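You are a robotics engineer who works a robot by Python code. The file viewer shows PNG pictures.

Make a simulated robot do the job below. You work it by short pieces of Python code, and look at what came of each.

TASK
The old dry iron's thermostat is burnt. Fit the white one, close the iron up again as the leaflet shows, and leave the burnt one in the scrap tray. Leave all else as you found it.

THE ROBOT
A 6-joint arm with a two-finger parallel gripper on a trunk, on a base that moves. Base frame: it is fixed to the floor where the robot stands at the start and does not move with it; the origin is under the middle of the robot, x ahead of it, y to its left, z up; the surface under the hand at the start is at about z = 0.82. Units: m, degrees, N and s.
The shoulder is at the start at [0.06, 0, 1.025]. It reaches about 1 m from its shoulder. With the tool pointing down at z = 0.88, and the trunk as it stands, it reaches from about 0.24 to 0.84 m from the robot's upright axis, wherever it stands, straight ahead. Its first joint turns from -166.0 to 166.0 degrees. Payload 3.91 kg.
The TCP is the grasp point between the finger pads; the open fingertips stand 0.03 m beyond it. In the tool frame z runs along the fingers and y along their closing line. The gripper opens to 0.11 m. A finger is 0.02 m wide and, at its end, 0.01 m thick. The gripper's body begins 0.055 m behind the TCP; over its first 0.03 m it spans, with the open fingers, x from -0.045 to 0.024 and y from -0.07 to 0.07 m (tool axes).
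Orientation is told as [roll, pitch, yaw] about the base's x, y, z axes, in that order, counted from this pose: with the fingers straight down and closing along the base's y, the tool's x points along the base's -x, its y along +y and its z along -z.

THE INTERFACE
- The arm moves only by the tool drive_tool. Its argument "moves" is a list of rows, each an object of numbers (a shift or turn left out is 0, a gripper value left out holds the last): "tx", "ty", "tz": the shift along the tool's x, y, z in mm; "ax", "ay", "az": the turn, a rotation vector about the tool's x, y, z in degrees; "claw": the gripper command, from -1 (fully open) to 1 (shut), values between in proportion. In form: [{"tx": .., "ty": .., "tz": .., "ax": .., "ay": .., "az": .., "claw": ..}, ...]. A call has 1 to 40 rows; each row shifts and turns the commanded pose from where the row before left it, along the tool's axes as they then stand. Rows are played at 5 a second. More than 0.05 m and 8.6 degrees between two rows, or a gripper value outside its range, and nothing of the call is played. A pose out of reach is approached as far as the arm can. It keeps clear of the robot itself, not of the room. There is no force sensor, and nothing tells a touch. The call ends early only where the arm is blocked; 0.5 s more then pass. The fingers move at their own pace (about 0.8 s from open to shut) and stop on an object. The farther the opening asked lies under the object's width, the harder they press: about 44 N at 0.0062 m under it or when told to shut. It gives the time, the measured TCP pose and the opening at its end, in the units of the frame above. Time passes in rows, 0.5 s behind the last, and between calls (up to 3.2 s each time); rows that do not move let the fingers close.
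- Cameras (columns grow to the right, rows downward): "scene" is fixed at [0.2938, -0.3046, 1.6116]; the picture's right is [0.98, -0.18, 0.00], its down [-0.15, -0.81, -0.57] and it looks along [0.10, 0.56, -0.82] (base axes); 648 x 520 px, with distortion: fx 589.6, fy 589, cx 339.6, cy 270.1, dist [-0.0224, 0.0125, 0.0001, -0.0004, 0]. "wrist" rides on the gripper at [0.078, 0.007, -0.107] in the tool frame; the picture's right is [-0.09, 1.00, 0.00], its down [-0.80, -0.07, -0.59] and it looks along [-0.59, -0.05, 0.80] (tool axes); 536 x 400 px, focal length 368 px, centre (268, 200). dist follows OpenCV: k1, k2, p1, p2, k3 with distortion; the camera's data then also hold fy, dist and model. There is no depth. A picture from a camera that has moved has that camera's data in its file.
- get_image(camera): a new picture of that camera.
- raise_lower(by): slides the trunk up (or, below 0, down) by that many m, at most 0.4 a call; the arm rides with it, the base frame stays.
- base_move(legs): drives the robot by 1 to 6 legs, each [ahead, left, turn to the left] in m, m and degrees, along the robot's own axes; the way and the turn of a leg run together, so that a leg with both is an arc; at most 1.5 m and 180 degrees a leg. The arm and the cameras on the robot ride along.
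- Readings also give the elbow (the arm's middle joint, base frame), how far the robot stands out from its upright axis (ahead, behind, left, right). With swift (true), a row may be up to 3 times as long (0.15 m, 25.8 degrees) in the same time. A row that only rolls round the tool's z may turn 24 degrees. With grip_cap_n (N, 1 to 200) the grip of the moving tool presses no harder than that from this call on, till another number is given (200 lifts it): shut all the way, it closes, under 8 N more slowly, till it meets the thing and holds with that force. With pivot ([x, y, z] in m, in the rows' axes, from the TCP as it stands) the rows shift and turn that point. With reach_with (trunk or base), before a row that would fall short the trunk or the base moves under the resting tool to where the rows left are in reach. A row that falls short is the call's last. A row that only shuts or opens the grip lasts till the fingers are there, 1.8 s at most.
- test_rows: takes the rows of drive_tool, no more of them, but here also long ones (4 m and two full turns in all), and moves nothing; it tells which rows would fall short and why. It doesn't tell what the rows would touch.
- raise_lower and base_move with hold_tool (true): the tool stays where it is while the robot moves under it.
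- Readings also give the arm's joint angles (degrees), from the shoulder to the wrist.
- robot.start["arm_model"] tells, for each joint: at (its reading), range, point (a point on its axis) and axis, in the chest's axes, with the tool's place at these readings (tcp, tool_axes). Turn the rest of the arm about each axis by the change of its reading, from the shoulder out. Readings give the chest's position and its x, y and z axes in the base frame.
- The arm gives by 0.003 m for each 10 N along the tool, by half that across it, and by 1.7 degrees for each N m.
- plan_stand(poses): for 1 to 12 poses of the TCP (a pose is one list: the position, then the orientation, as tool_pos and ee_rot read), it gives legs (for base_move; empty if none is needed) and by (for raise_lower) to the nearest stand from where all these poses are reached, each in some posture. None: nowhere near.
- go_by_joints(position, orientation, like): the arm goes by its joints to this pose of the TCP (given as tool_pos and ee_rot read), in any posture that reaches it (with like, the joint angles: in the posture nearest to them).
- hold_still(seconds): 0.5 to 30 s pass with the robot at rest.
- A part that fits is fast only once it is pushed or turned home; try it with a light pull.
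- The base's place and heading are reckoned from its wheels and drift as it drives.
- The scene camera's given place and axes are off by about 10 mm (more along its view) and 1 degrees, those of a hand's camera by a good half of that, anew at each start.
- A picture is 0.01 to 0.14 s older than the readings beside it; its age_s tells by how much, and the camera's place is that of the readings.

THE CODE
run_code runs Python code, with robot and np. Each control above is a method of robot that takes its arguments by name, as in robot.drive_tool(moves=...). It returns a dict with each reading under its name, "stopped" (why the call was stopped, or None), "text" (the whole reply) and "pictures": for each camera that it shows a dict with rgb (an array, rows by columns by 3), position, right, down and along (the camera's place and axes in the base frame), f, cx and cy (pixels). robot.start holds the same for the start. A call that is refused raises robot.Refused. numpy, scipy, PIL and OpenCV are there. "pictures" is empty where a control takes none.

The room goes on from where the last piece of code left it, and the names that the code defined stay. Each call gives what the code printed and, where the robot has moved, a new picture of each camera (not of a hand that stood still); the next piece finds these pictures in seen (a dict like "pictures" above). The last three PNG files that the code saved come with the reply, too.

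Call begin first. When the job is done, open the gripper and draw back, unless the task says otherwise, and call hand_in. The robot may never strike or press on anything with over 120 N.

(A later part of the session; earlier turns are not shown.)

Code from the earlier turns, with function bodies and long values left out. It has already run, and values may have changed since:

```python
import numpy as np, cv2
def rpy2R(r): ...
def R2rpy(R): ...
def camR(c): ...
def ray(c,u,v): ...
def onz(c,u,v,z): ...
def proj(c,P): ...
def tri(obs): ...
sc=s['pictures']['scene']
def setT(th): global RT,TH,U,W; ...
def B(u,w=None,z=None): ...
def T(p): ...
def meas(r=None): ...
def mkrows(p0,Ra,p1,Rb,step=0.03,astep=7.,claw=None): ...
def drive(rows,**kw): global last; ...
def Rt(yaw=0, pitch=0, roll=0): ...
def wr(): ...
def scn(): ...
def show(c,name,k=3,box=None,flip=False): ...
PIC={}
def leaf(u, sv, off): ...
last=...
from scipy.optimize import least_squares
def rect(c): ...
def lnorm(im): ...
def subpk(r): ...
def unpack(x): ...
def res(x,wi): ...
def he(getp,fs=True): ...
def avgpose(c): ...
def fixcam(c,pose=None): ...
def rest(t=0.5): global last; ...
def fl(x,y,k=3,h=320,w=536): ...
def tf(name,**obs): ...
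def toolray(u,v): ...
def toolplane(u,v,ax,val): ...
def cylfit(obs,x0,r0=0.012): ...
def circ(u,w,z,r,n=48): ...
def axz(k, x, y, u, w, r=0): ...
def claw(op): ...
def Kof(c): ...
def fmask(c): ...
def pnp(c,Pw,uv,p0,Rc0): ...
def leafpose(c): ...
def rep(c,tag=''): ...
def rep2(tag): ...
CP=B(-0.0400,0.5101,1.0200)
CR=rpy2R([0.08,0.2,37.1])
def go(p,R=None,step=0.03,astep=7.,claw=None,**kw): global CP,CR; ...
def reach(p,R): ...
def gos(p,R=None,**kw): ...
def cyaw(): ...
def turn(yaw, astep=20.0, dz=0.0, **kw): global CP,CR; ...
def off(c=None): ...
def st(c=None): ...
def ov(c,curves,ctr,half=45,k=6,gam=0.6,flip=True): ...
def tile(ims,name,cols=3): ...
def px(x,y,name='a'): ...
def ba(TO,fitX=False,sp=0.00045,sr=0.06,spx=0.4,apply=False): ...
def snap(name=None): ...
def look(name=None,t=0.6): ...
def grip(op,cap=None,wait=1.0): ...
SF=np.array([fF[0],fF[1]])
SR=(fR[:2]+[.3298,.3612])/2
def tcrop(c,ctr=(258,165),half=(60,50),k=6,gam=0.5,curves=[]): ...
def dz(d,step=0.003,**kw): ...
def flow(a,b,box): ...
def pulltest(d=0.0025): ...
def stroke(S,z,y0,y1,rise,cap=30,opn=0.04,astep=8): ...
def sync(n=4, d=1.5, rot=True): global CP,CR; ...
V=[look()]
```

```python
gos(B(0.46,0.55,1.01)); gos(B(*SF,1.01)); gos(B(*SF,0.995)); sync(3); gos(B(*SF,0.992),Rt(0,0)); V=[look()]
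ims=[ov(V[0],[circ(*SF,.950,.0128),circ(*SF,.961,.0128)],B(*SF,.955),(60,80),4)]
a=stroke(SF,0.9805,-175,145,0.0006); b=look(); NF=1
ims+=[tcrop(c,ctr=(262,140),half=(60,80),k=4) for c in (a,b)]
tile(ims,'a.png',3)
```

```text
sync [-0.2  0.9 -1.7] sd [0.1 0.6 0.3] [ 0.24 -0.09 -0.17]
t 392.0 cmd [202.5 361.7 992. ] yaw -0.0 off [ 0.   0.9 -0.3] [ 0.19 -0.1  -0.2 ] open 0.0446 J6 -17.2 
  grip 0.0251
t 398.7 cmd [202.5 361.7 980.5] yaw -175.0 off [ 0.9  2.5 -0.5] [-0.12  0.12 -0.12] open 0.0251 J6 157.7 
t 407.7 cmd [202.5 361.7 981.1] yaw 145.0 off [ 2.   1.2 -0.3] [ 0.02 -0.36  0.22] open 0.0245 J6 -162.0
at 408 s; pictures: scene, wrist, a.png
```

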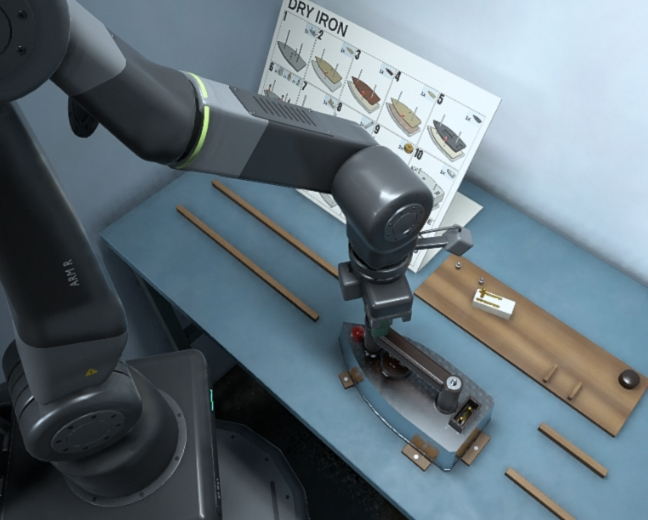

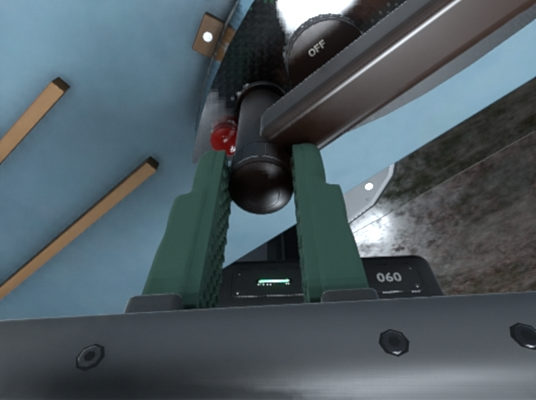

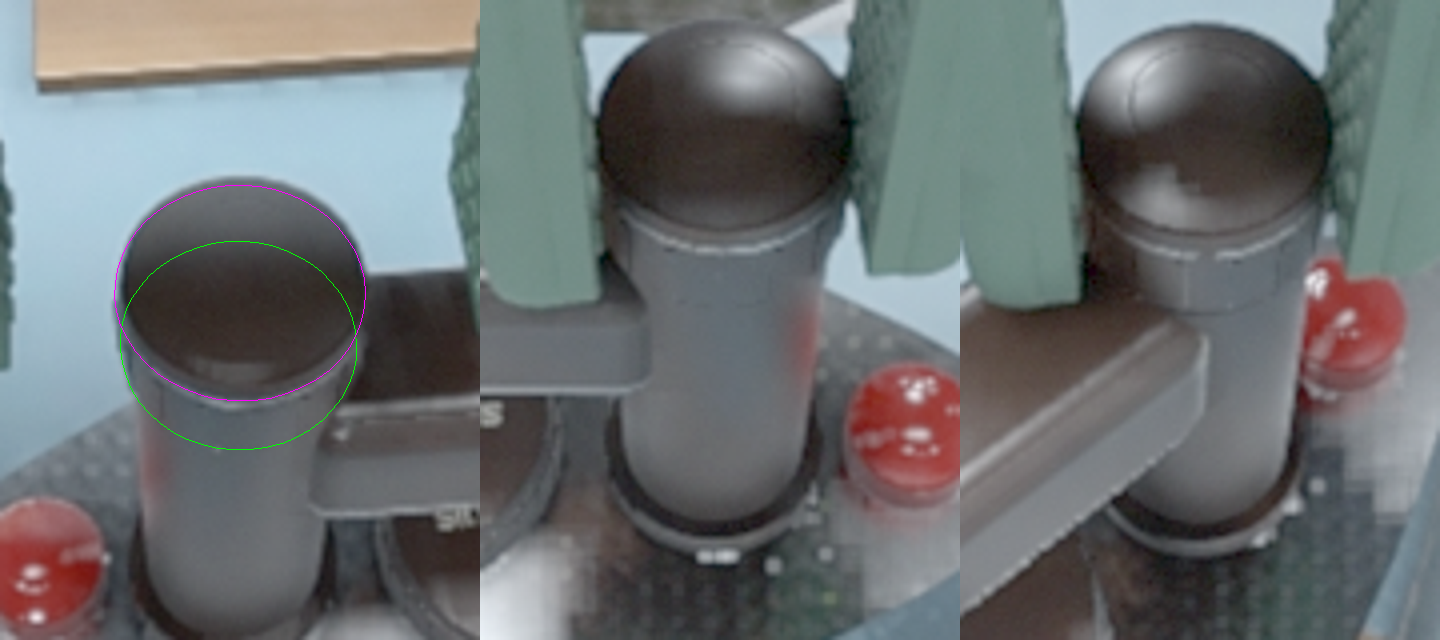

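```python
CP=CP+B(0.0007,0.0013,0); ims=[]
for k in range(3):
    a=stroke(SF,0.9805+0.0006*NF,-175,145,0.0006); b=look(); NF+=1; ims.append(tcrop(b,ctr=(262,140),half=(60,80),k=4))
a=stroke(SF,0.9805+0.0006*NF,-175,-20,0.001); b=look(); ims.append(tcrop(b,ctr=(262,140),half=(60,80),k=4))
turn(60,dz=0.001); b=look(); ims.append(tcrop(b,ctr=(262,140),half=(60,80),k=4))
turn(140,dz=0.001); b=look(); ims.append(tcrop(b,ctr=(262,140),half=(60,80),k=4))
tile(ims,'a.png',3)
```

```text
grip 0.025
t 416.6 cmd [202.5 361.7 981.1] yaw -175.0 off [ 0.5  1.1 -0.5] [-0.2  -0.09  0.02] open 0.025 J6 158.0 
t 425.6 cmd [202.5 361.7 981.7] yaw 145.0 off [-0.1  0.7 -0.7] [ 0.26 -0.13  0.4 ] open 0.025 J6 -162.5 
  grip 0.0248
t 434.5 cmd [202.5 361.7 981.7] yaw -175.0 off [-0.5  1.5 -0.1] [-0.24 -0.25  0.11] open 0.0248 J6 158.1 
t 443.5 cmd [202.5 361.7 982.3] yaw 145.0 off [-0.1  1.  -0.1] [-0.11 -0.13  0.23] open 0.0248 J6 -162.4 
  grip 0.0247
t 452.5 cmd [202.5 361.7 982.3] yaw -175.0 off [-0.  -0.7 -1.5] [ 0.01 -0.21  0.25] open 0.0247 J6 157.8 
t 461.5 cmd [202.5 361.7 982.9] yaw 145.0 off [-0.3 -0.8 -1.7] [0.04 0.07 0.18] open 0.0247 J6 -162.5 
  grip 0.0247
t 469.9 cmd [202.5 361.7 982.9] yaw -175.0 off [-0.1  0.6 -2.3] [ 0.05 -0.13 -0.06] open 0.0247 J6 157.9 
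t 474.9 cmd [202.5 361.7 983.9] yaw -20.0 off [-1.1  0.7 -3. ] [-0.02  0.29 -0.05] open 0.0247 J6 2.6 
t 478.0 cmd [202.5 361.7 984.9] yaw 60.0 off [ 0.5 -0.7 -0.8] [-0.11  0.01 -0.21] open 0.0247 J6 -77.2 
t 481.2 cmd [202.5 361.7 985.9] yaw 140.0 off [-1.   0.9 -1.2] [-0.37 -0.08 -0.07] open 0.0247 J6 -157.0
at 481 s; pictures: scene, wrist, a.png
```

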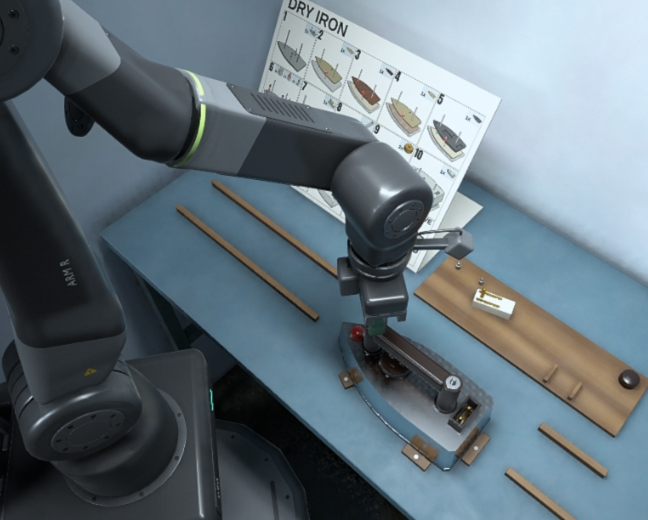

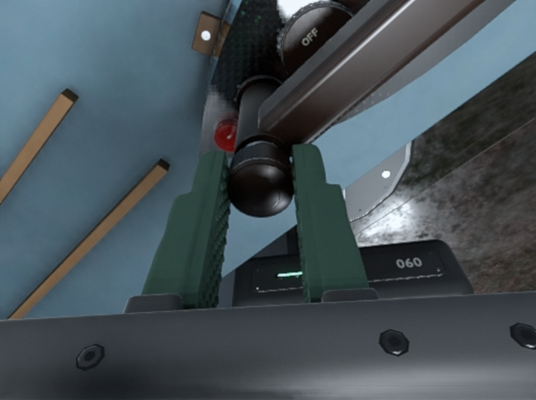

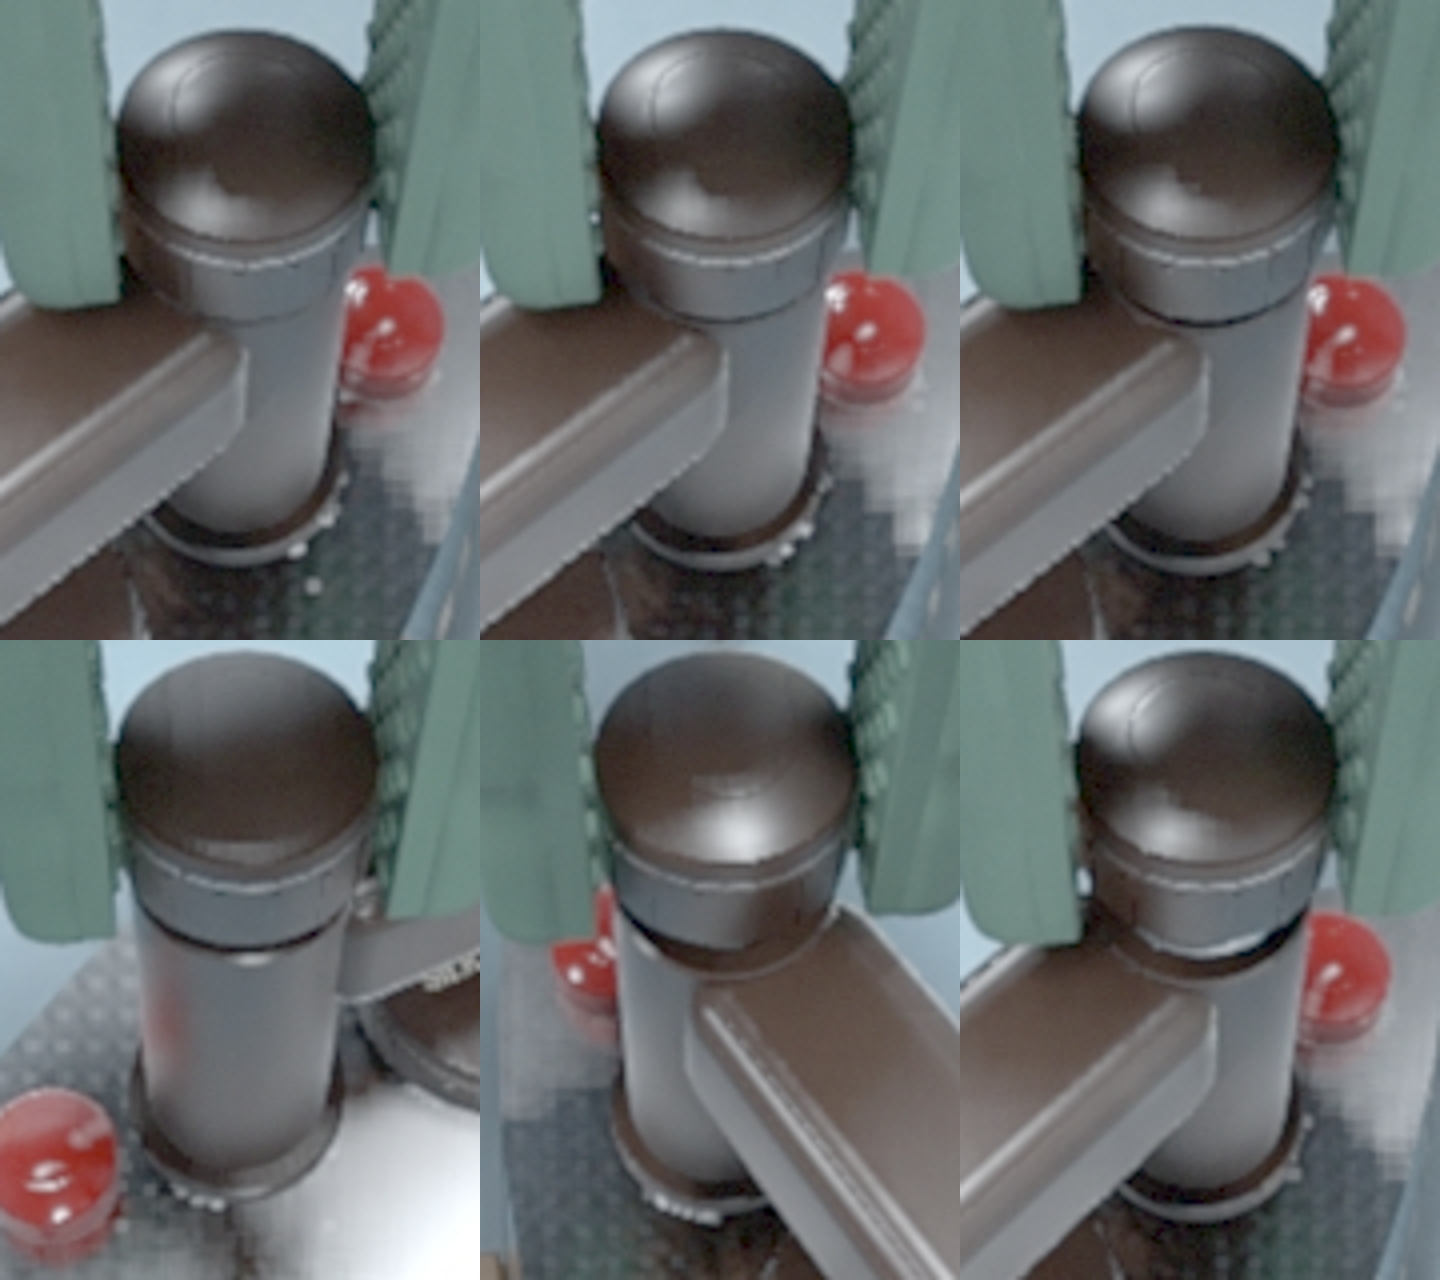

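```python
dz(0.01,step=0.002); V=[look()]; dz(0.025,step=0.006); turn(0); V.append(look('capF_up'))
gos(B(0.30,0.45,1.02)); gos(B(0.435,0.585,0.95)); gos(B(0.435,0.585,0.88),step=0.015); gos(B(0.435,0.585,0.872),step=0.003); sync(3); gos(B(0.435,0.585,0.866),Rt(0,0)); V.append(look())
gos(B(0.435,0.585,0.8583),step=0.002); V.append(look())
grip(0.042); V.append(look()); dz(0.04,step=0.01); V.append(look('capF_board'))
tile([tcrop(c,ctr=(262,140),half=(70,70),k=3,gam=0.8) for c in V],'a.png',3)
```

```text
t 483.0 cmd [202.5 361.7 995.9] yaw 140.0 off [-0.8  1.7 -0.2] [-0.37 -0.06 -0.  ] open 0.0247 J6 -156.9 
t 486.8 cmd [ 202.5  361.7 1020.9] yaw 0.0 off [-1.1  1.1 -0.8] [-0.25 -0.1   0.23] open 0.0247 J6 -17.3 
  sync [-0.8  0.2 -2.3] sd [0.8 0.5 0.7] [-0.26 -0.1   0.28]
t 497.4 cmd [435. 585. 866.] yaw -0.0 off [-1.  -0.2 -0.3] [ 0.1   0.32 -0.29] open 0.0247 J6 -30.9 
t 499.2 cmd [435.  585.  858.3] yaw -0.0 off [-2.   0.2  1. ] [ 0.13  0.29 -0.22] open 0.0247 J6 -30.9 
t 501.6 cmd [435.  585.  858.3] yaw -0.0 off [-0.9 -0.   0.6] [ 0.03  0.34 -0.26] open 0.0419 J6 -31.0 
t 503.4 cmd [435.  585.  898.3] yaw -0.0 off [-1.3  0.3  0.4] [ 0.09  0.3  -0.23] open 0.0419 J6 -30.9
at 503 s; pictures: scene, wrist, a.png
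```

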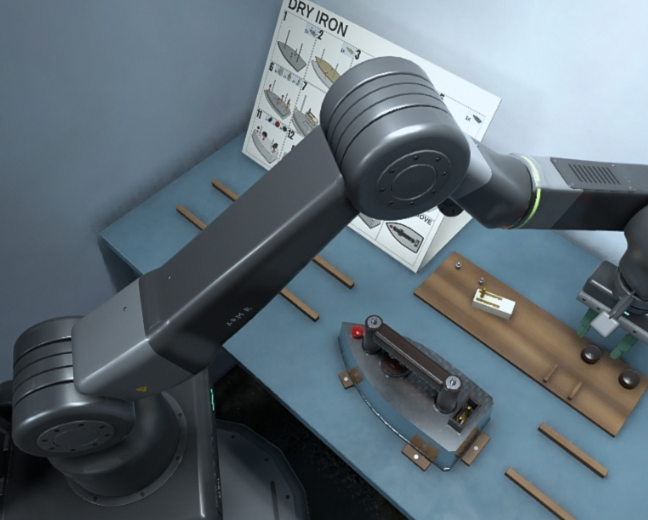

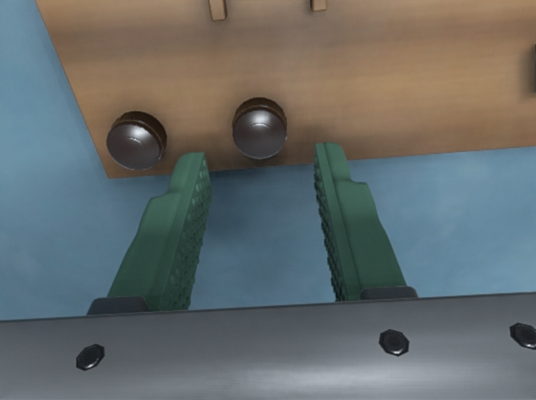

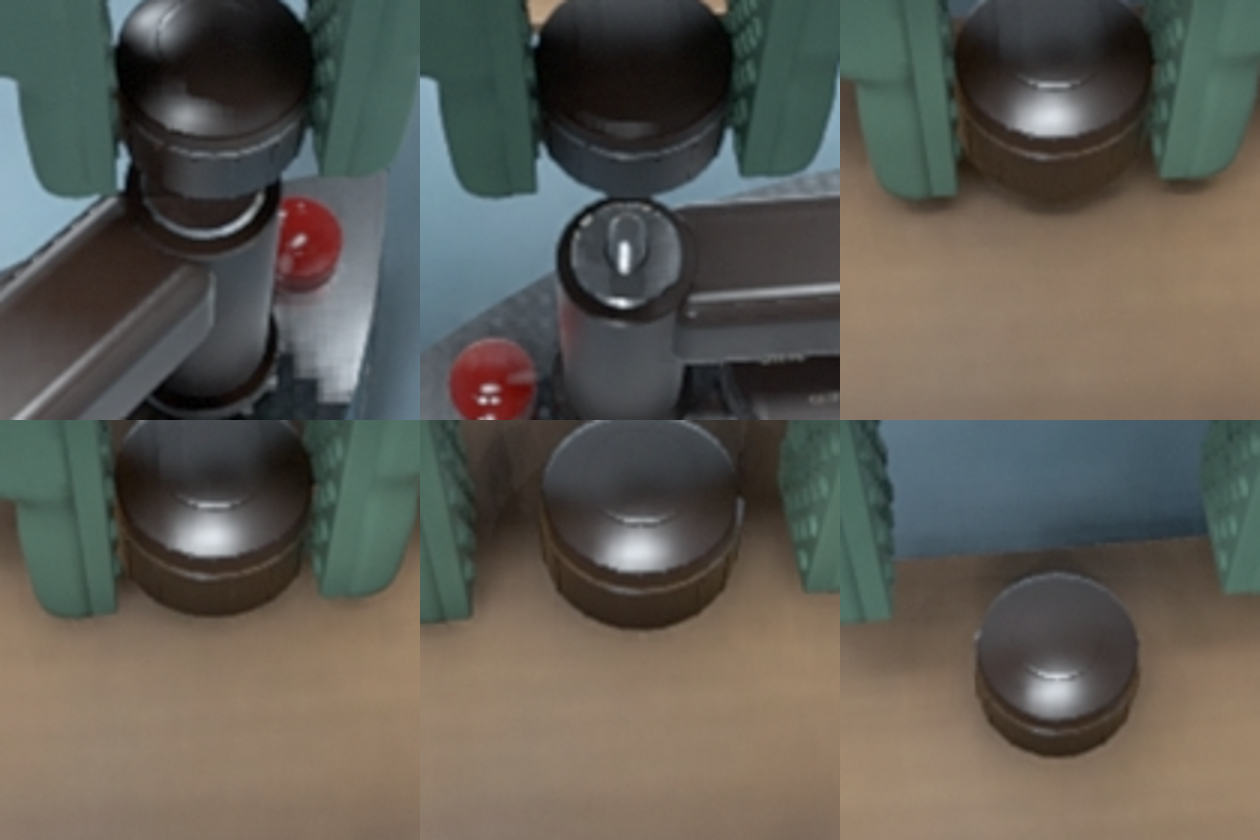

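```python
gos(B(0.40,0.50,1.02)); gos(B(*SR,1.02)); V=[]
gos(B(*SR,1.0)); V.append(look('wR0'))
turn(90); V.append(look('wR90')); turn(0)
gos(B(SR[0],0.32,0.99),Rt(0,-20)); gos(B(SR[0]-.005,0.335,0.965),Rt(0,-40)); V.append(look('wRs'))
gos(B(SR[0]-.005,0.30,0.975)); gos(B(SF[0]+.01,0.30,0.985),Rt(0,-35)); 
ok=reach(B(SF[0]+.005,0.335,0.965),Rt(0,-38))
if ok: gos(B(SF[0]+.005,0.335,0.965),Rt(0,-38))
c5=look('wFs')
gos(B(SF[0],0.33,1.0),Rt(0,-15)); gos(B(*SF,1.0),Rt(0,0)); V.append(look('wF0')); turn(-90); V.append(look('wF-90')); V.append(c5)
tile([ov(c,[],B(*(SR if i<3 else SF),.951),32,8,0.7) for i,c in enumerate(V)],'a.png',3)
```

```text
t 507.7 cmd [ 329.4  361.2 1000. ] yaw -0.0 off [ 0.2 -0.2 -1.6] [ 0.21  0.01 -0.25] open 0.0419 J6 -34.3 
t 509.7 cmd [ 329.4  361.2 1000. ] yaw 90.0 off [-1.  -0.4 -0.3] [ 0.07  0.03 -0.22] open 0.0419 J6 -124.1 
t 513.8 cmd [324.4 335.  965. ] yaw 0.0 off [-0.1 -4.   3.8] [0.33 0.2  0.05] open 0.0419 J6 -99.4 
STOPPED stopped in row 2: the arm was blocked; the commanded pose is now the measured one
NOT REACHED time: 517.7
tool_pos: [0.3896, 0.0329, 0.968]
ee_rot: [-0.1, -37.5, 36.7]
opening: 0.0418
joint angles: [1.7, 12.2, 0.0, 121.6, 57.6, 26.6, -86.7]
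elbow: [0.1033, -0.0007, 1.4561]
joints allow a turn about the tool's z of: [260.0, -80.0]
trunk travel left (down, up): [-0.44, 0.1]
robot x, y, heading: [-0.0002, -0.0034, -0.0]
stands out: [0.428, 0.28, 0.28, 0.28]
chest position: [0.0006, -0.0002, 1.024]
chest axes: [[1.0, 0.0, 0.0], [0.0, 1.0, 0.0001], [0.0, -0.0001, 1.0]]
stopped in row 2: the arm was blocked; the commanded pose is now the measured one
Traceback (most recent call last):
  File "code33", line 8, in <module>
    if ok: gos(B(SF[0]+.005,0.335,0.965),Rt(0,-38))
           ~~~^^^^^^^^^^^^^^^^^^^^^^^^^^^^^^^^^^^^^
  File "code18", line 17, in gos
    assert reach(p,R); return go(p,R,**kw)
                              ~~^^^^^^^^^^
  File "code18", line 8, in go
    print('NOT REACHED',r['text']); CP,CR=meas(r); raise RuntimeError('stopped')
                                                   ^^^^^^^^^^^^^^^^^^^^^^^^^^^^^
RuntimeError: stopped
at 518 s; pictures: scene, wrist
```

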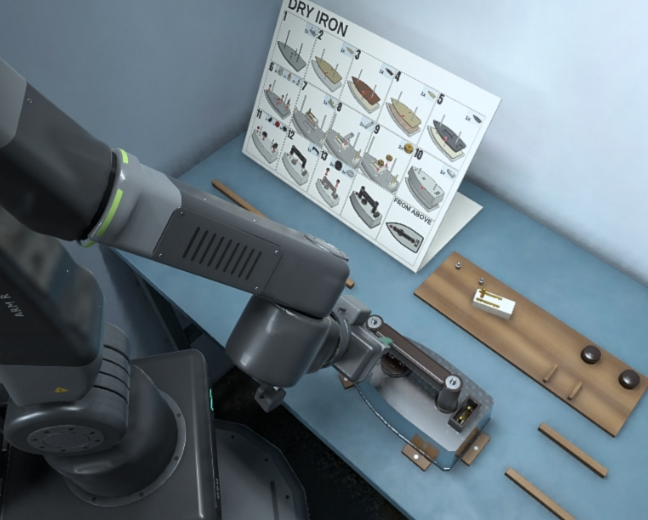

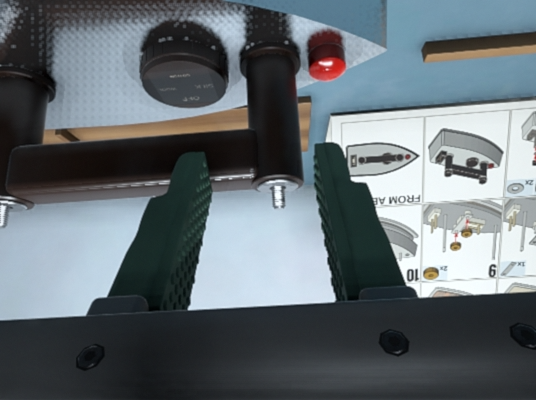

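```python
print(T(CP),T(CP+CR[:,2]*0.03))
gos(CP+B(0,-0.015,0.015),step=0.01); c5=look('wFs')
gos(B(SF[0],0.33,1.005),Rt(0,-15)); gos(B(*SF,1.005),Rt(0,0)); sync(3); gos(B(*SF,1.0),Rt(0,0)); V.append(look('wF0')); turn(-90); V.append(look('wF-90')); V.append(c5)
tile([ov(c,[],B(*(SR if i<3 else SF),.951),32,8,0.7) for i,c in enumerate(V)],'a.png',3)
s2=scn(); 
for nm,box in [('iron heel',(430,395,495,470)),('iron tip',(335,325,362,392)),('white',(465,280,520,325))]: print(nm,flow(sc,s2,box))
```

```text
[0.2079 0.3311 0.968 ] [0.208  0.3494 0.9442]
t 519.4 cmd [207.9 316.1 983. ] yaw -0.3 off [ 0.  -0.2 -0.4] [ 0.16  0.06 -0.09] open 0.0417 J6 -82.9 
  sync [-0.2  0.2 -0.3] sd [0.9 0.4 0.3] [ 0.41 -0.03 -0.1 ]
t 526.3 cmd [ 202.5  361.7 1000. ] yaw -0.0 off [-0.4 -0.1  1. ] [ 0.05  0.36 -0.09] open 0.0417 J6 -17.7 
t 528.4 cmd [ 202.5  361.7 1000. ] yaw -90.0 off [-0.2 -0.9  1.1] [ 0.05  0.12 -0.11] open 0.0417 J6 72.6 
iron heel [-0.38 -0.68  0.97]
iron tip [-0.27 -0.1   0.75]
white [ 0.01 -0.    1.  ]
at 528 s; pictures: scene, wrist, a.png
```

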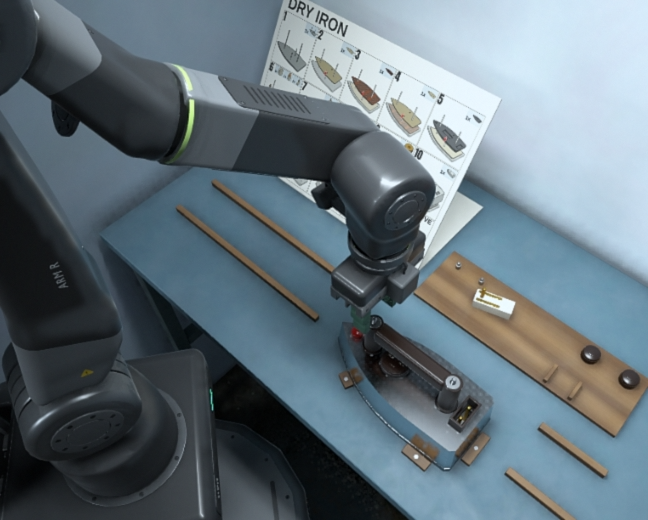

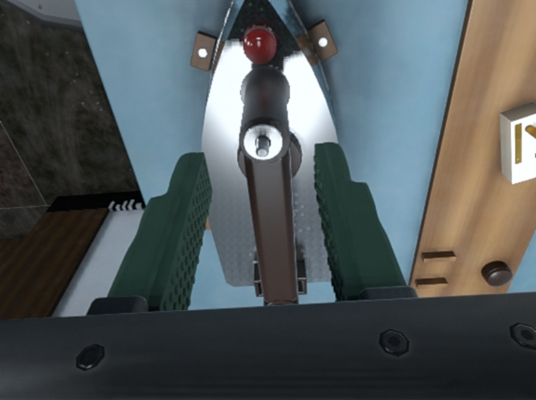

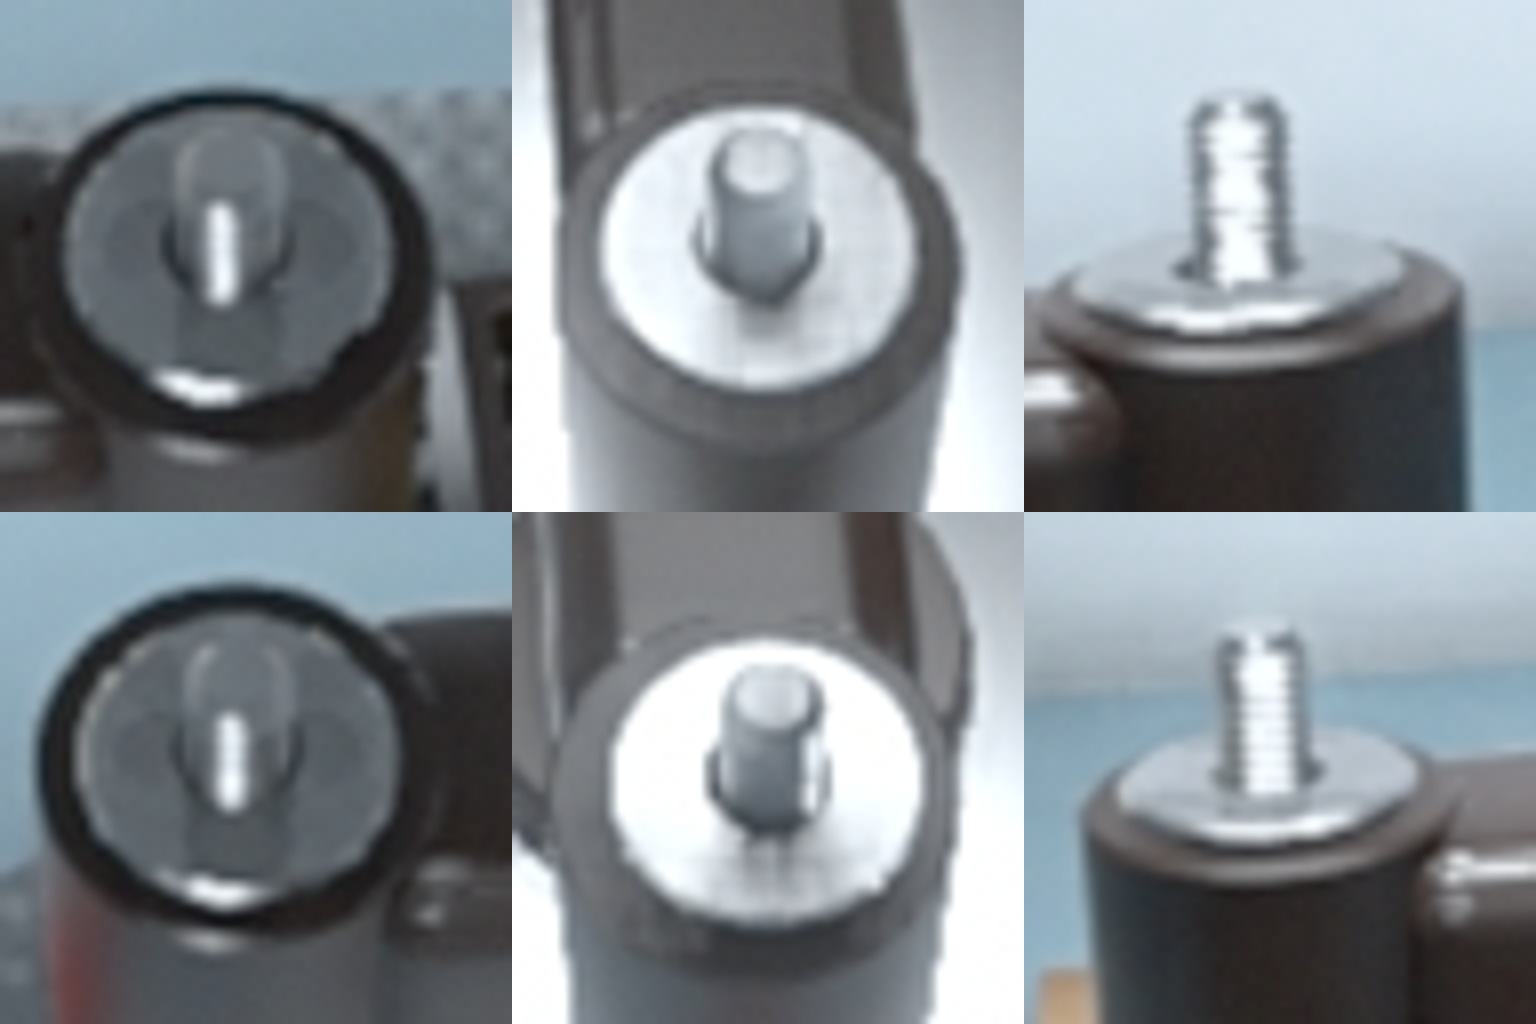

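```python
r=ba({'tipF':[px(235,678),px(772,697),px(1258,630)],'washF':[px(238,757),px(766,778),px(1267,779)],'tipR':[px(232,160),px(760,162)],'washR':[px(230,250),px(760,247)]})
from scipy.ndimage import map_coordinates
def edges(c,P,tang,S=4,sign=0,gam=0.6,chan=None):
    # search along the image normals of the 3D points P (with tangents) for the strongest edge
    im=(c['rgb']/255.)**gam
    q=proj(c,P); t=proj(c,P+tang*1e-4)-q; t/=np.linalg.norm(t,axis=1,keepdims=True); nn=np.c_[t[:,1],-t[:,0]]
    ss=np.arange(-S-1,S+1.01,0.25); out=[]
    X=q[:,None,:]+ss[None,:,None]*nn[:,None,:]
    v=np.stack([np.mean([map_coordinates(im[...,k],[X[...,1]+a*t[:,None,1],X[...,0]+a*t[:,None,0]],order=1,mode='nearest') for a in (-.7,0,.7)],0) for k in range(3)],-1)
    g=v[:,6:]-v[:,:-6]; sm=ss[3:-3]
    if chan is not None: sc_=g@np.array(chan,float)*(sign or 1)
    else: sc_=np.linalg.norm(g,axis=2) if sign==0 else sign*g.mean(2)
    sc_=sc_*np.exp(-(sm/(1.5*S))**2)
    i=np.clip(sc_.argmax(1),1,len(sm)-2); k=np.arange(len(P)); a,b,d=sc_[k,i-1],sc_[k,i],sc_[k,i+1]
    sub=np.clip((a-d)/(2*(a-2*b+d)-1e-12),-1,1)*0.25
    return q+nn*(sm[i]+sub)[:,None],nn,b
def fitmodel(cs,model,x0,S=(5,2.5,2),minG=0.03,prior=None,**kw):
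    # model(x,c) -> 3D points and tangents
    x=np.array(x0,float)
    for s_ in S:
        E=[edges(c,*model(x,c),S=s_,**kw) for c in cs]
        def f(y):
            o=[((proj(c,model(y,c)[0])-e)*nn).sum(1)[g>minG] for c,(e,nn,g) in zip(cs,E)]
            if prior is not None: o.append((y-x0)/prior*0.3)
            return np.concatenate(o)
        so=least_squares(f,x,loss='cauchy',f_scale=0.4,x_scale=.001); x=so.x
    return x,(len(so.fun),round(float(np.median(np.abs(so.fun))),2))
def cpts(u,w,z,r,a):
    return B(np.c_[u+r*np.cos(a),w+r*np.sin(a),np.full(len(a),z)]),B(np.c_[-np.sin(a),np.cos(a),0*a])
def viewang(c,u,w):
    d=np.array([u,w])-T(c['position'])[:2]; return np.arctan2(d[1],d[0])
def fitcirc(c,u,w,z,r,arc=(-180,180),fitr=False,**kw):
    # arc is counted from the side far from the camera
    arcs=[arc] if np.isscalar(arc[0]) else arc
    a=viewang(c,u,w)+np.radians(np.concatenate([np.arange(a0,a1,5.) for a0,a1 in arcs]))
    if fitr: return fitmodel([c],lambda x,c:cpts(x[0],x[1],z,x[2],a),[u,w,r],**kw)
    return fitmodel([c],lambda x,c:cpts(x[0],x[1],z,r,a),[u,w],**kw)
ims=[]
for k,S_ in [('wR0',SR),('wR90',SR),('wF0',SF),('wF-90',SF)]:
    c=PIC[k]; x,e=fitcirc(c,*S_,0.9497,0.009,arc=(-120,120),fitr=True,S=(3,2,2)); print(k,x*1000,e); ims.append(ov(c,[circ(x[0],x[1],.9497,x[2]),circ(x[0],x[1],.948,.0117)],B(*S_,.951),32,8,0.7))
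tile(ims,'b.png',2)
```

```text
rms px 0.09604069557304226 max 0.20571364306800888 dX [ 0. -0.] [0.001 0.001] pose corr rms 0.24381998934419566
  tipF [201.8 361.6 960. ] sd [0.4 0.3 0.5]
  washF [201.9 361.9 950.4] sd [0.4 0.3 0.5]
  tipR [328.4 361.3 960. ] sd [0.4 0.5 0.9]
  washR [328.3 361.4 950. ] sd [0.4 0.5 1. ]
wR0 [328.027  362.0293   9.2896] (48, 0.06)
wR90 [328.12   361.0758   8.8897] (48, 0.05)
wF0 [201.6575 363.1892   9.3344] (48, 0.09)
wF-90 [202.468  361.4175   8.8955] (48, 0.05)
at 528 s; pictures: b.png
```

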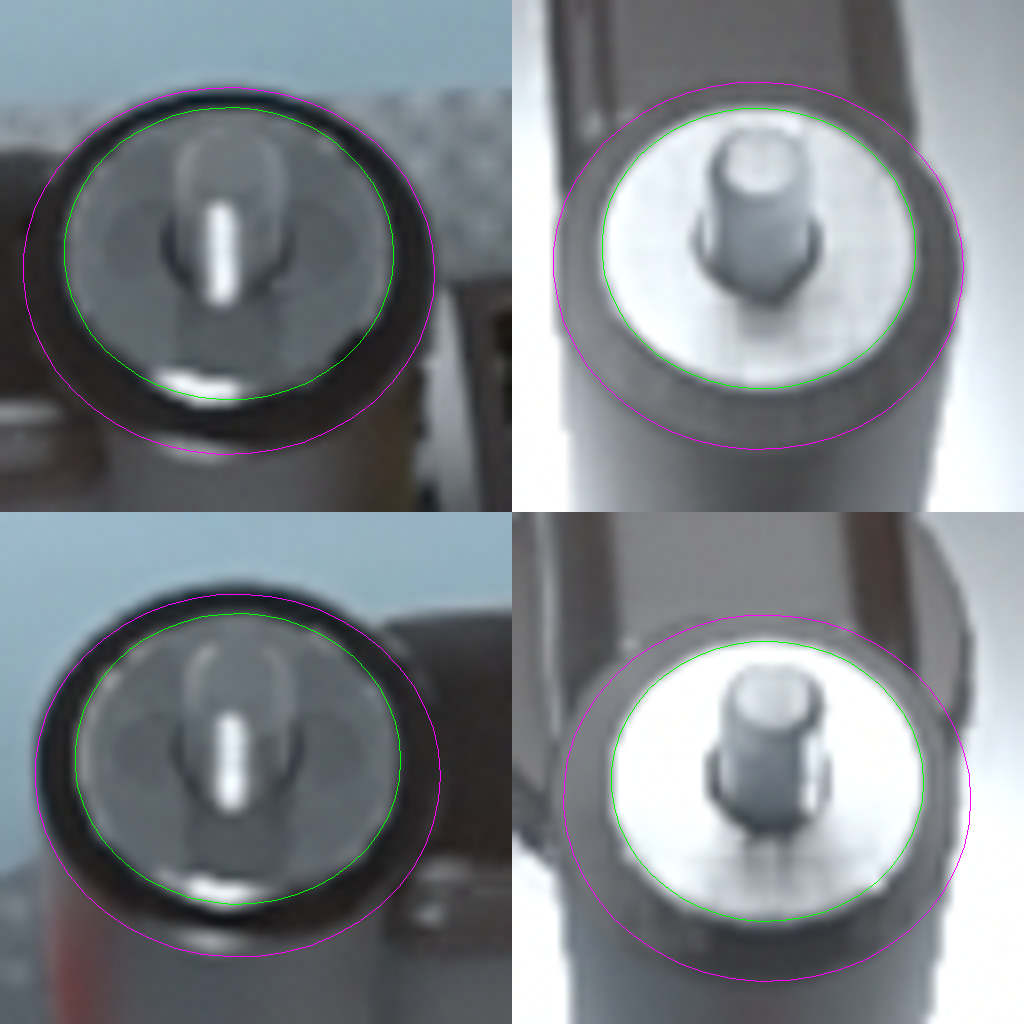

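```python
def intool(c,u,w,z): return c['R'].T@(B(u,w,z)-c['p'])*1000
def servo(fit,goal,n=3,tol=0.0004,gain=(1,.6,.5,.4,.4),V=None):
    # fit(c)->(u,w) of the target; goal(c)->(u,w) of the held/aimed point. Moves sideways only.
    global CP
    for i in range(n+1):
        rest(0.6); c=snap(); e=np.array(fit(c))-np.array(goal(c)); print('  err',np.round(e*1000,2),'z',round(c['p'][2]*1000,1))
        if V is not None: V.append(c)
        if np.abs(e).max()<tol or i==n: break
        d=e*gain[i]
        drive([dict(tz=-1.0)]); CP=CP-CR[:,2]*0.001; go(CP+CR[:,2]*0.001+B(d[0],d[1],0))
    return c,e
def axisat(c,z,t=(0,0)):
    o=c['p']+c['R']@np.array([t[0],t[1],0]); d=c['R'][:,2]; return T(o+d*(z-o[2])/d[2])[:2]
SF=np.array([.2020,.3617]); SR=np.array([.3286,.3613])
print(grip(0.022,8)); gos(B(*SF,0.986),step=0.004)
fw=lambda c:fitcirc(c,*SF,0.950,0.009,arc=[(-50,50),(130,230)],S=(4,2,2))[0]
c,e=servo(fw,lambda c:axisat(c,0.95),n=2,tol=0.0006); x=fw(c)
tile([ov(c,[circ(*x,.950,.009),[B(*axisat(c,.95),.95)]],B(*SF,.953),45,8,0.7)],'a.png')
```

```text
0.0232
  err [-0.63  0.84] z 987.2
  err [ 0.22 -0.53] z 986.3
at 536 s; pictures: scene, wrist, a.png
```

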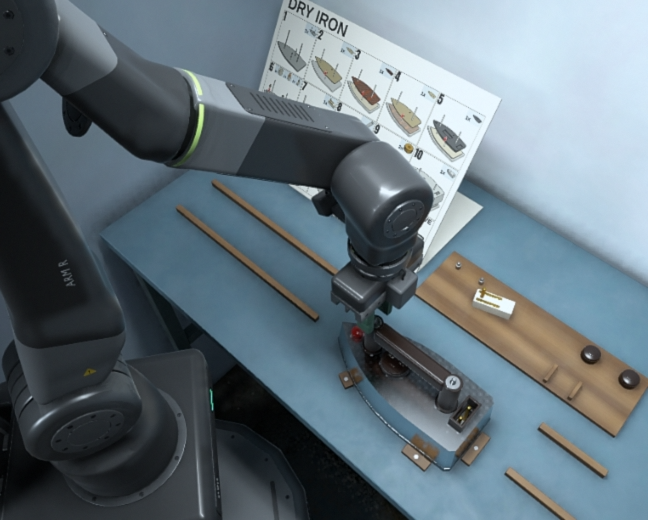

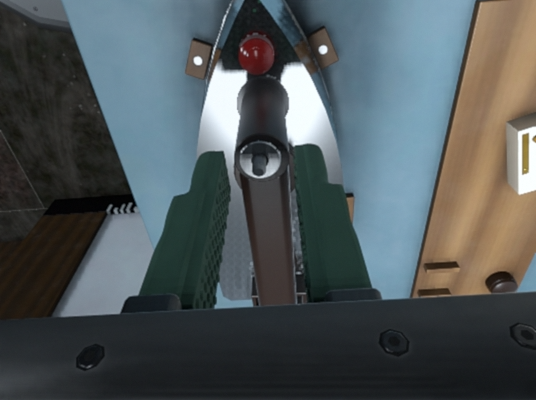

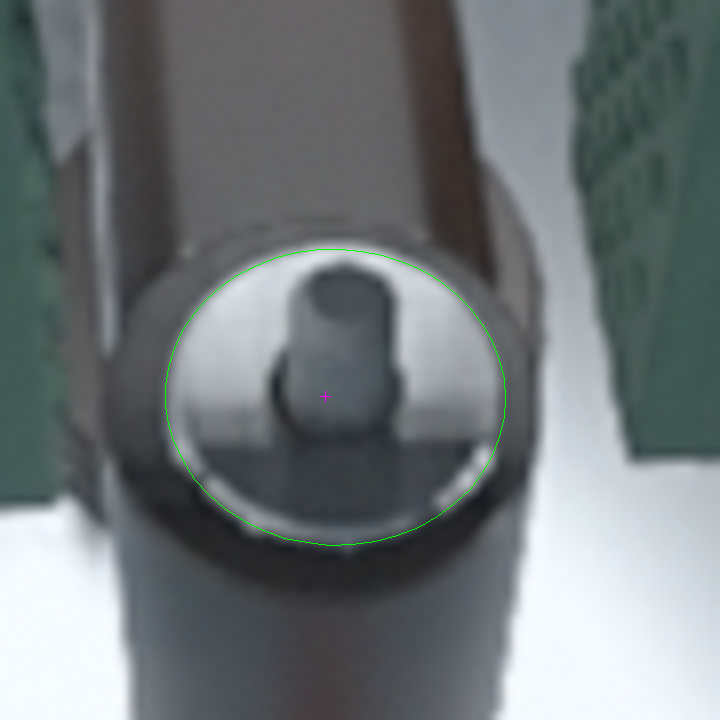

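```python
print(last['opening']); print(grip(0.021,8,2.0))
gos(np.r_[CP[:2],0.9772],step=0.002); V=[look()]
print(grip(0.0,8,2.0)); V.append(look())
dz(0.005,step=0.0015); V.append(look())
tile([tcrop(c,ctr=(260,160),half=(42,40),k=6,gam=0.7) for c in V],'a.png',3)
```

```text
0.0261
0.022
t 540.7 cmd [201.4 362.5 977.2] yaw -90.0 off [ 0.2 -0.1  1.1] [-0.07  0.05 -0.07] open 0.0215 J6 72.9 
0.0161
t 544.8 cmd [201.4 362.5 977.2] yaw -90.0 off [ 0.3 -0.6  0.7] [-0.15 -0.11 -0.15] open 0.0161 J6 73.1 
t 546.6 cmd [201.4 362.5 982.2] yaw -90.0 off [ 0.3 -0.2  2.1] [-0.1  -0.13 -0.12] open 0.0161 J6 73.2
at 547 s; pictures: scene, wrist, a.png
```

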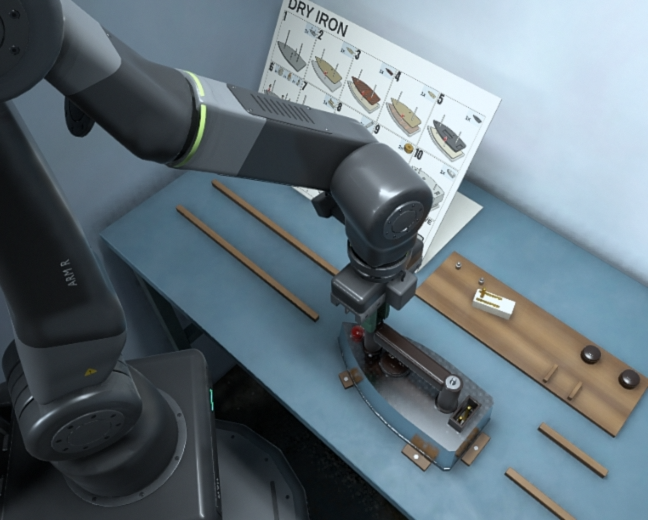

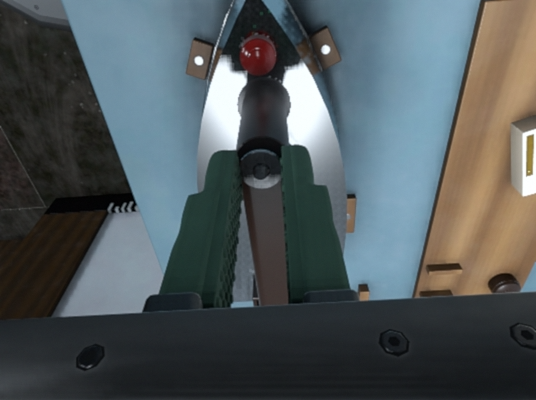

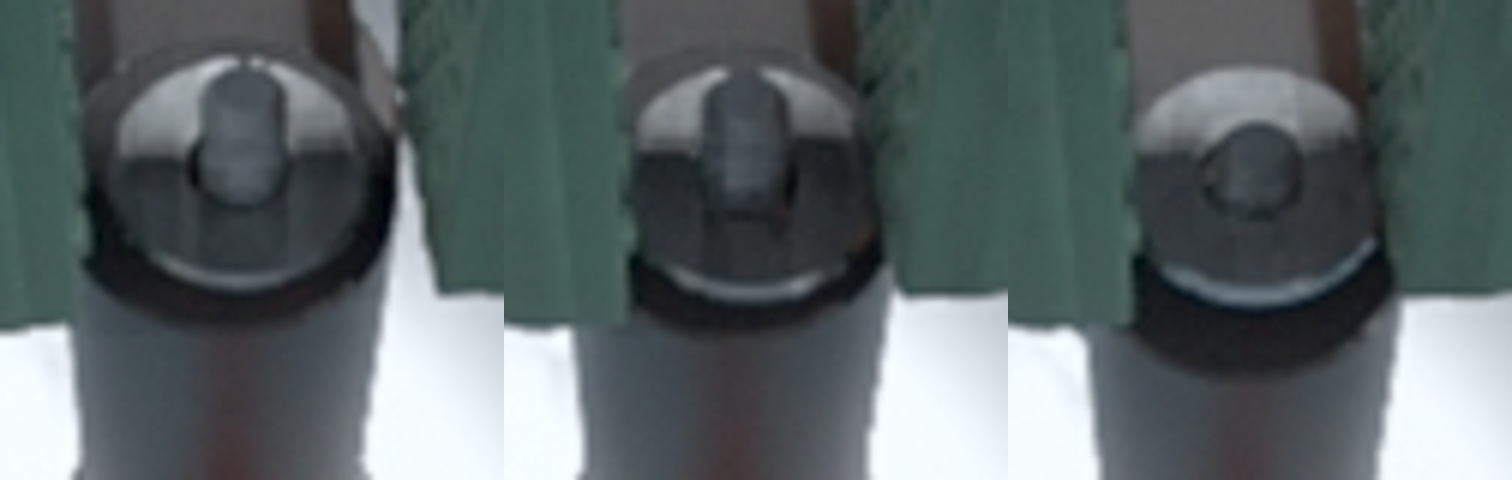

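```python
dz(0.012,step=0.002); dz(0.02,step=0.006); V=[look()]
turn(0,astep=12); gos(B(0.25,0.47,1.0),step=0.015); gos(B(0.245,0.575,0.93),step=0.015); gos(B(0.2424,0.586,0.90),step=0.008); V.append(look()); gos(B(0.2424,0.586,0.888),step=0.004); V.append(look())
def tcirc(c,x,y,z,r,n=48):
    a=np.linspace(0,2*np.pi,n+1); return c['p']+np.c_[x+r*np.cos(a),y+r*np.sin(a),np.full(n+1,z)]@c['R'].T
tile([tcrop(c,ctr=(260,145),half=(42,55),k=6,gam=0.7,curves=[tcirc(c,0,0,.029,.009),circ(.2424,.5862,.8425,.002),circ(.2424,.5862,.837,.0045)]) for c in V],'a.png',3)
```

```text
t 549.8 cmd [ 201.4  362.5 1014.2] yaw -90.0 off [-0.9 -0.8 -0.1] [-0.13 -0.01 -0.13] open 0.0161 J6 73.2 
t 559.0 cmd [242.4 586.  900. ] yaw -0.0 off [-0.9  0.2  0.5] [-0.22 -0.05  0.11] open 0.0161 J6 -14.4 
t 560.6 cmd [242.4 586.  888. ] yaw -0.0 off [-0.8  0.4  0.7] [-0.19 -0.06  0.02] open 0.0161 J6 -14.4
at 561 s; pictures: scene, wrist, a.png
```

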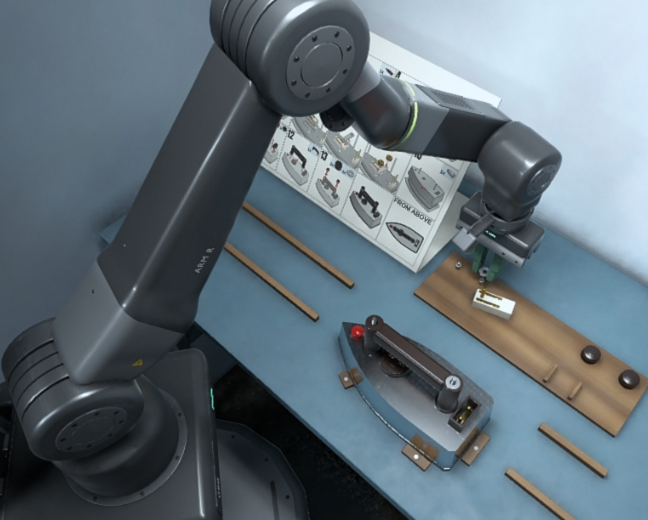

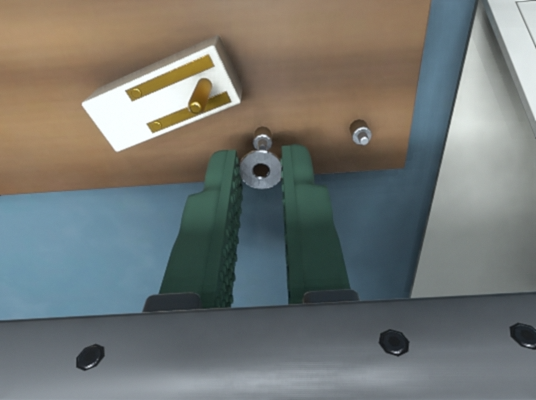

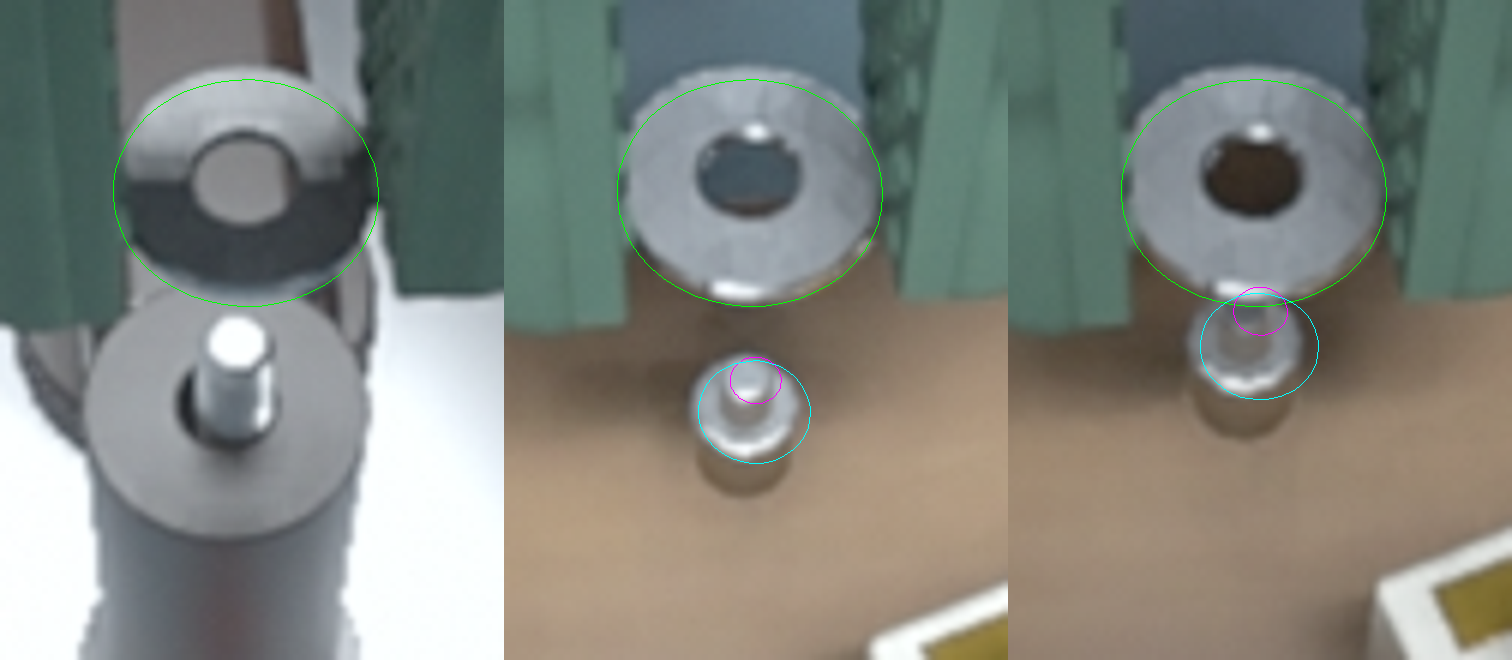

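```python
gos(B(0.2420,0.5860,0.8735),step=0.003); V=[look()]
gos(B(0.2420,0.5860,0.8672),step=0.0015); V.append(look())
tile([tcrop(c,ctr=(260,155),half=(42,45),k=6,gam=0.7) for c in V],'a.png',3)
```

```text
t 562.6 cmd [242.  586.  873.5] yaw -0.0 off [-1.2  0.8  0.5] [-0.21 -0.08  0.04] open 0.0161 J6 -14.3 
t 564.3 cmd [242.  586.  867.2] yaw -0.0 off [-1.2 -0.3 -0.5] [-0.18 -0.07  0.06] open 0.0161 J6 -14.3
at 564 s; pictures: scene, wrist, a.png
```

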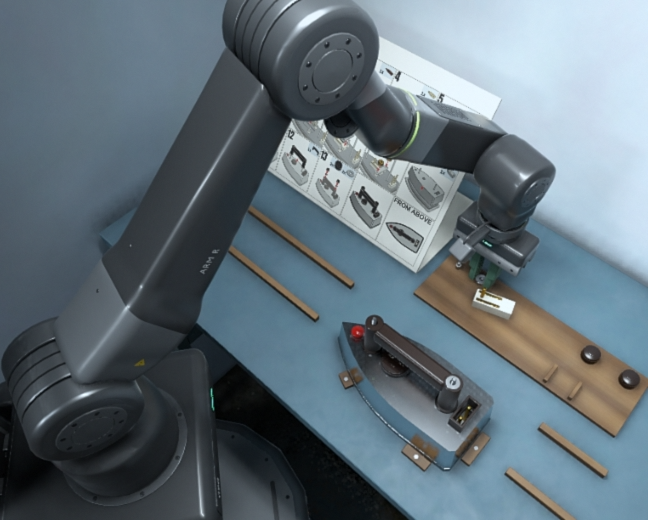

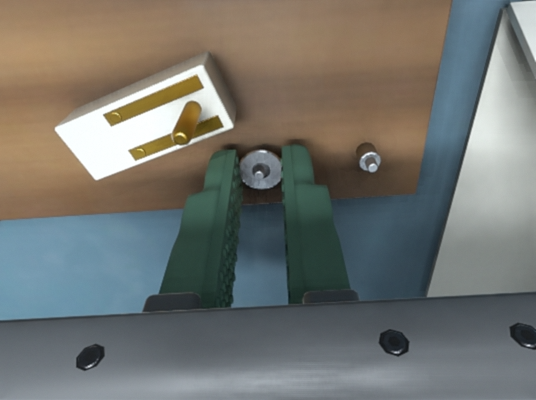

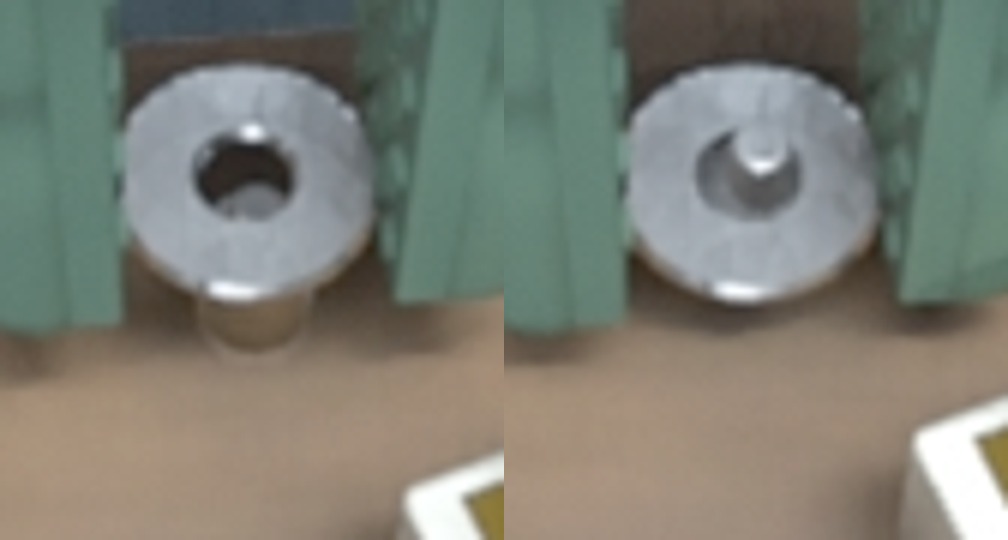

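```python
gos(CP+B(0.0007,0,-0.0003)); V=[look()]
print(grip(0.026,8,2.0)); V.append(look()); dz(0.03,step=0.005); V.append(look('pin2_w'))
tile([tcrop(c,ctr=(260,150),half=(42,50),k=6,gam=0.7) for c in V],'a.png',3)
```

```text
t 565.3 cmd [242.7 586.  866.9] yaw -0.0 off [-1.9 -0.5 -0.7] [-0.19 -0.1   0.08] open 0.0161 J6 -14.3 
0.0263
t 568.7 cmd [242.7 586.  866.9] yaw -0.0 off [-2.  -0.8 -0.6] [-0.23 -0.1   0.08] open 0.0263 J6 -14.3 
t 570.9 cmd [242.7 586.  896.9] yaw -0.0 off [-1.8 -0.8  1.1] [-0.23 -0.09  0.11] open 0.0263 J6 -14.4
at 571 s; pictures: scene, wrist, a.png
```

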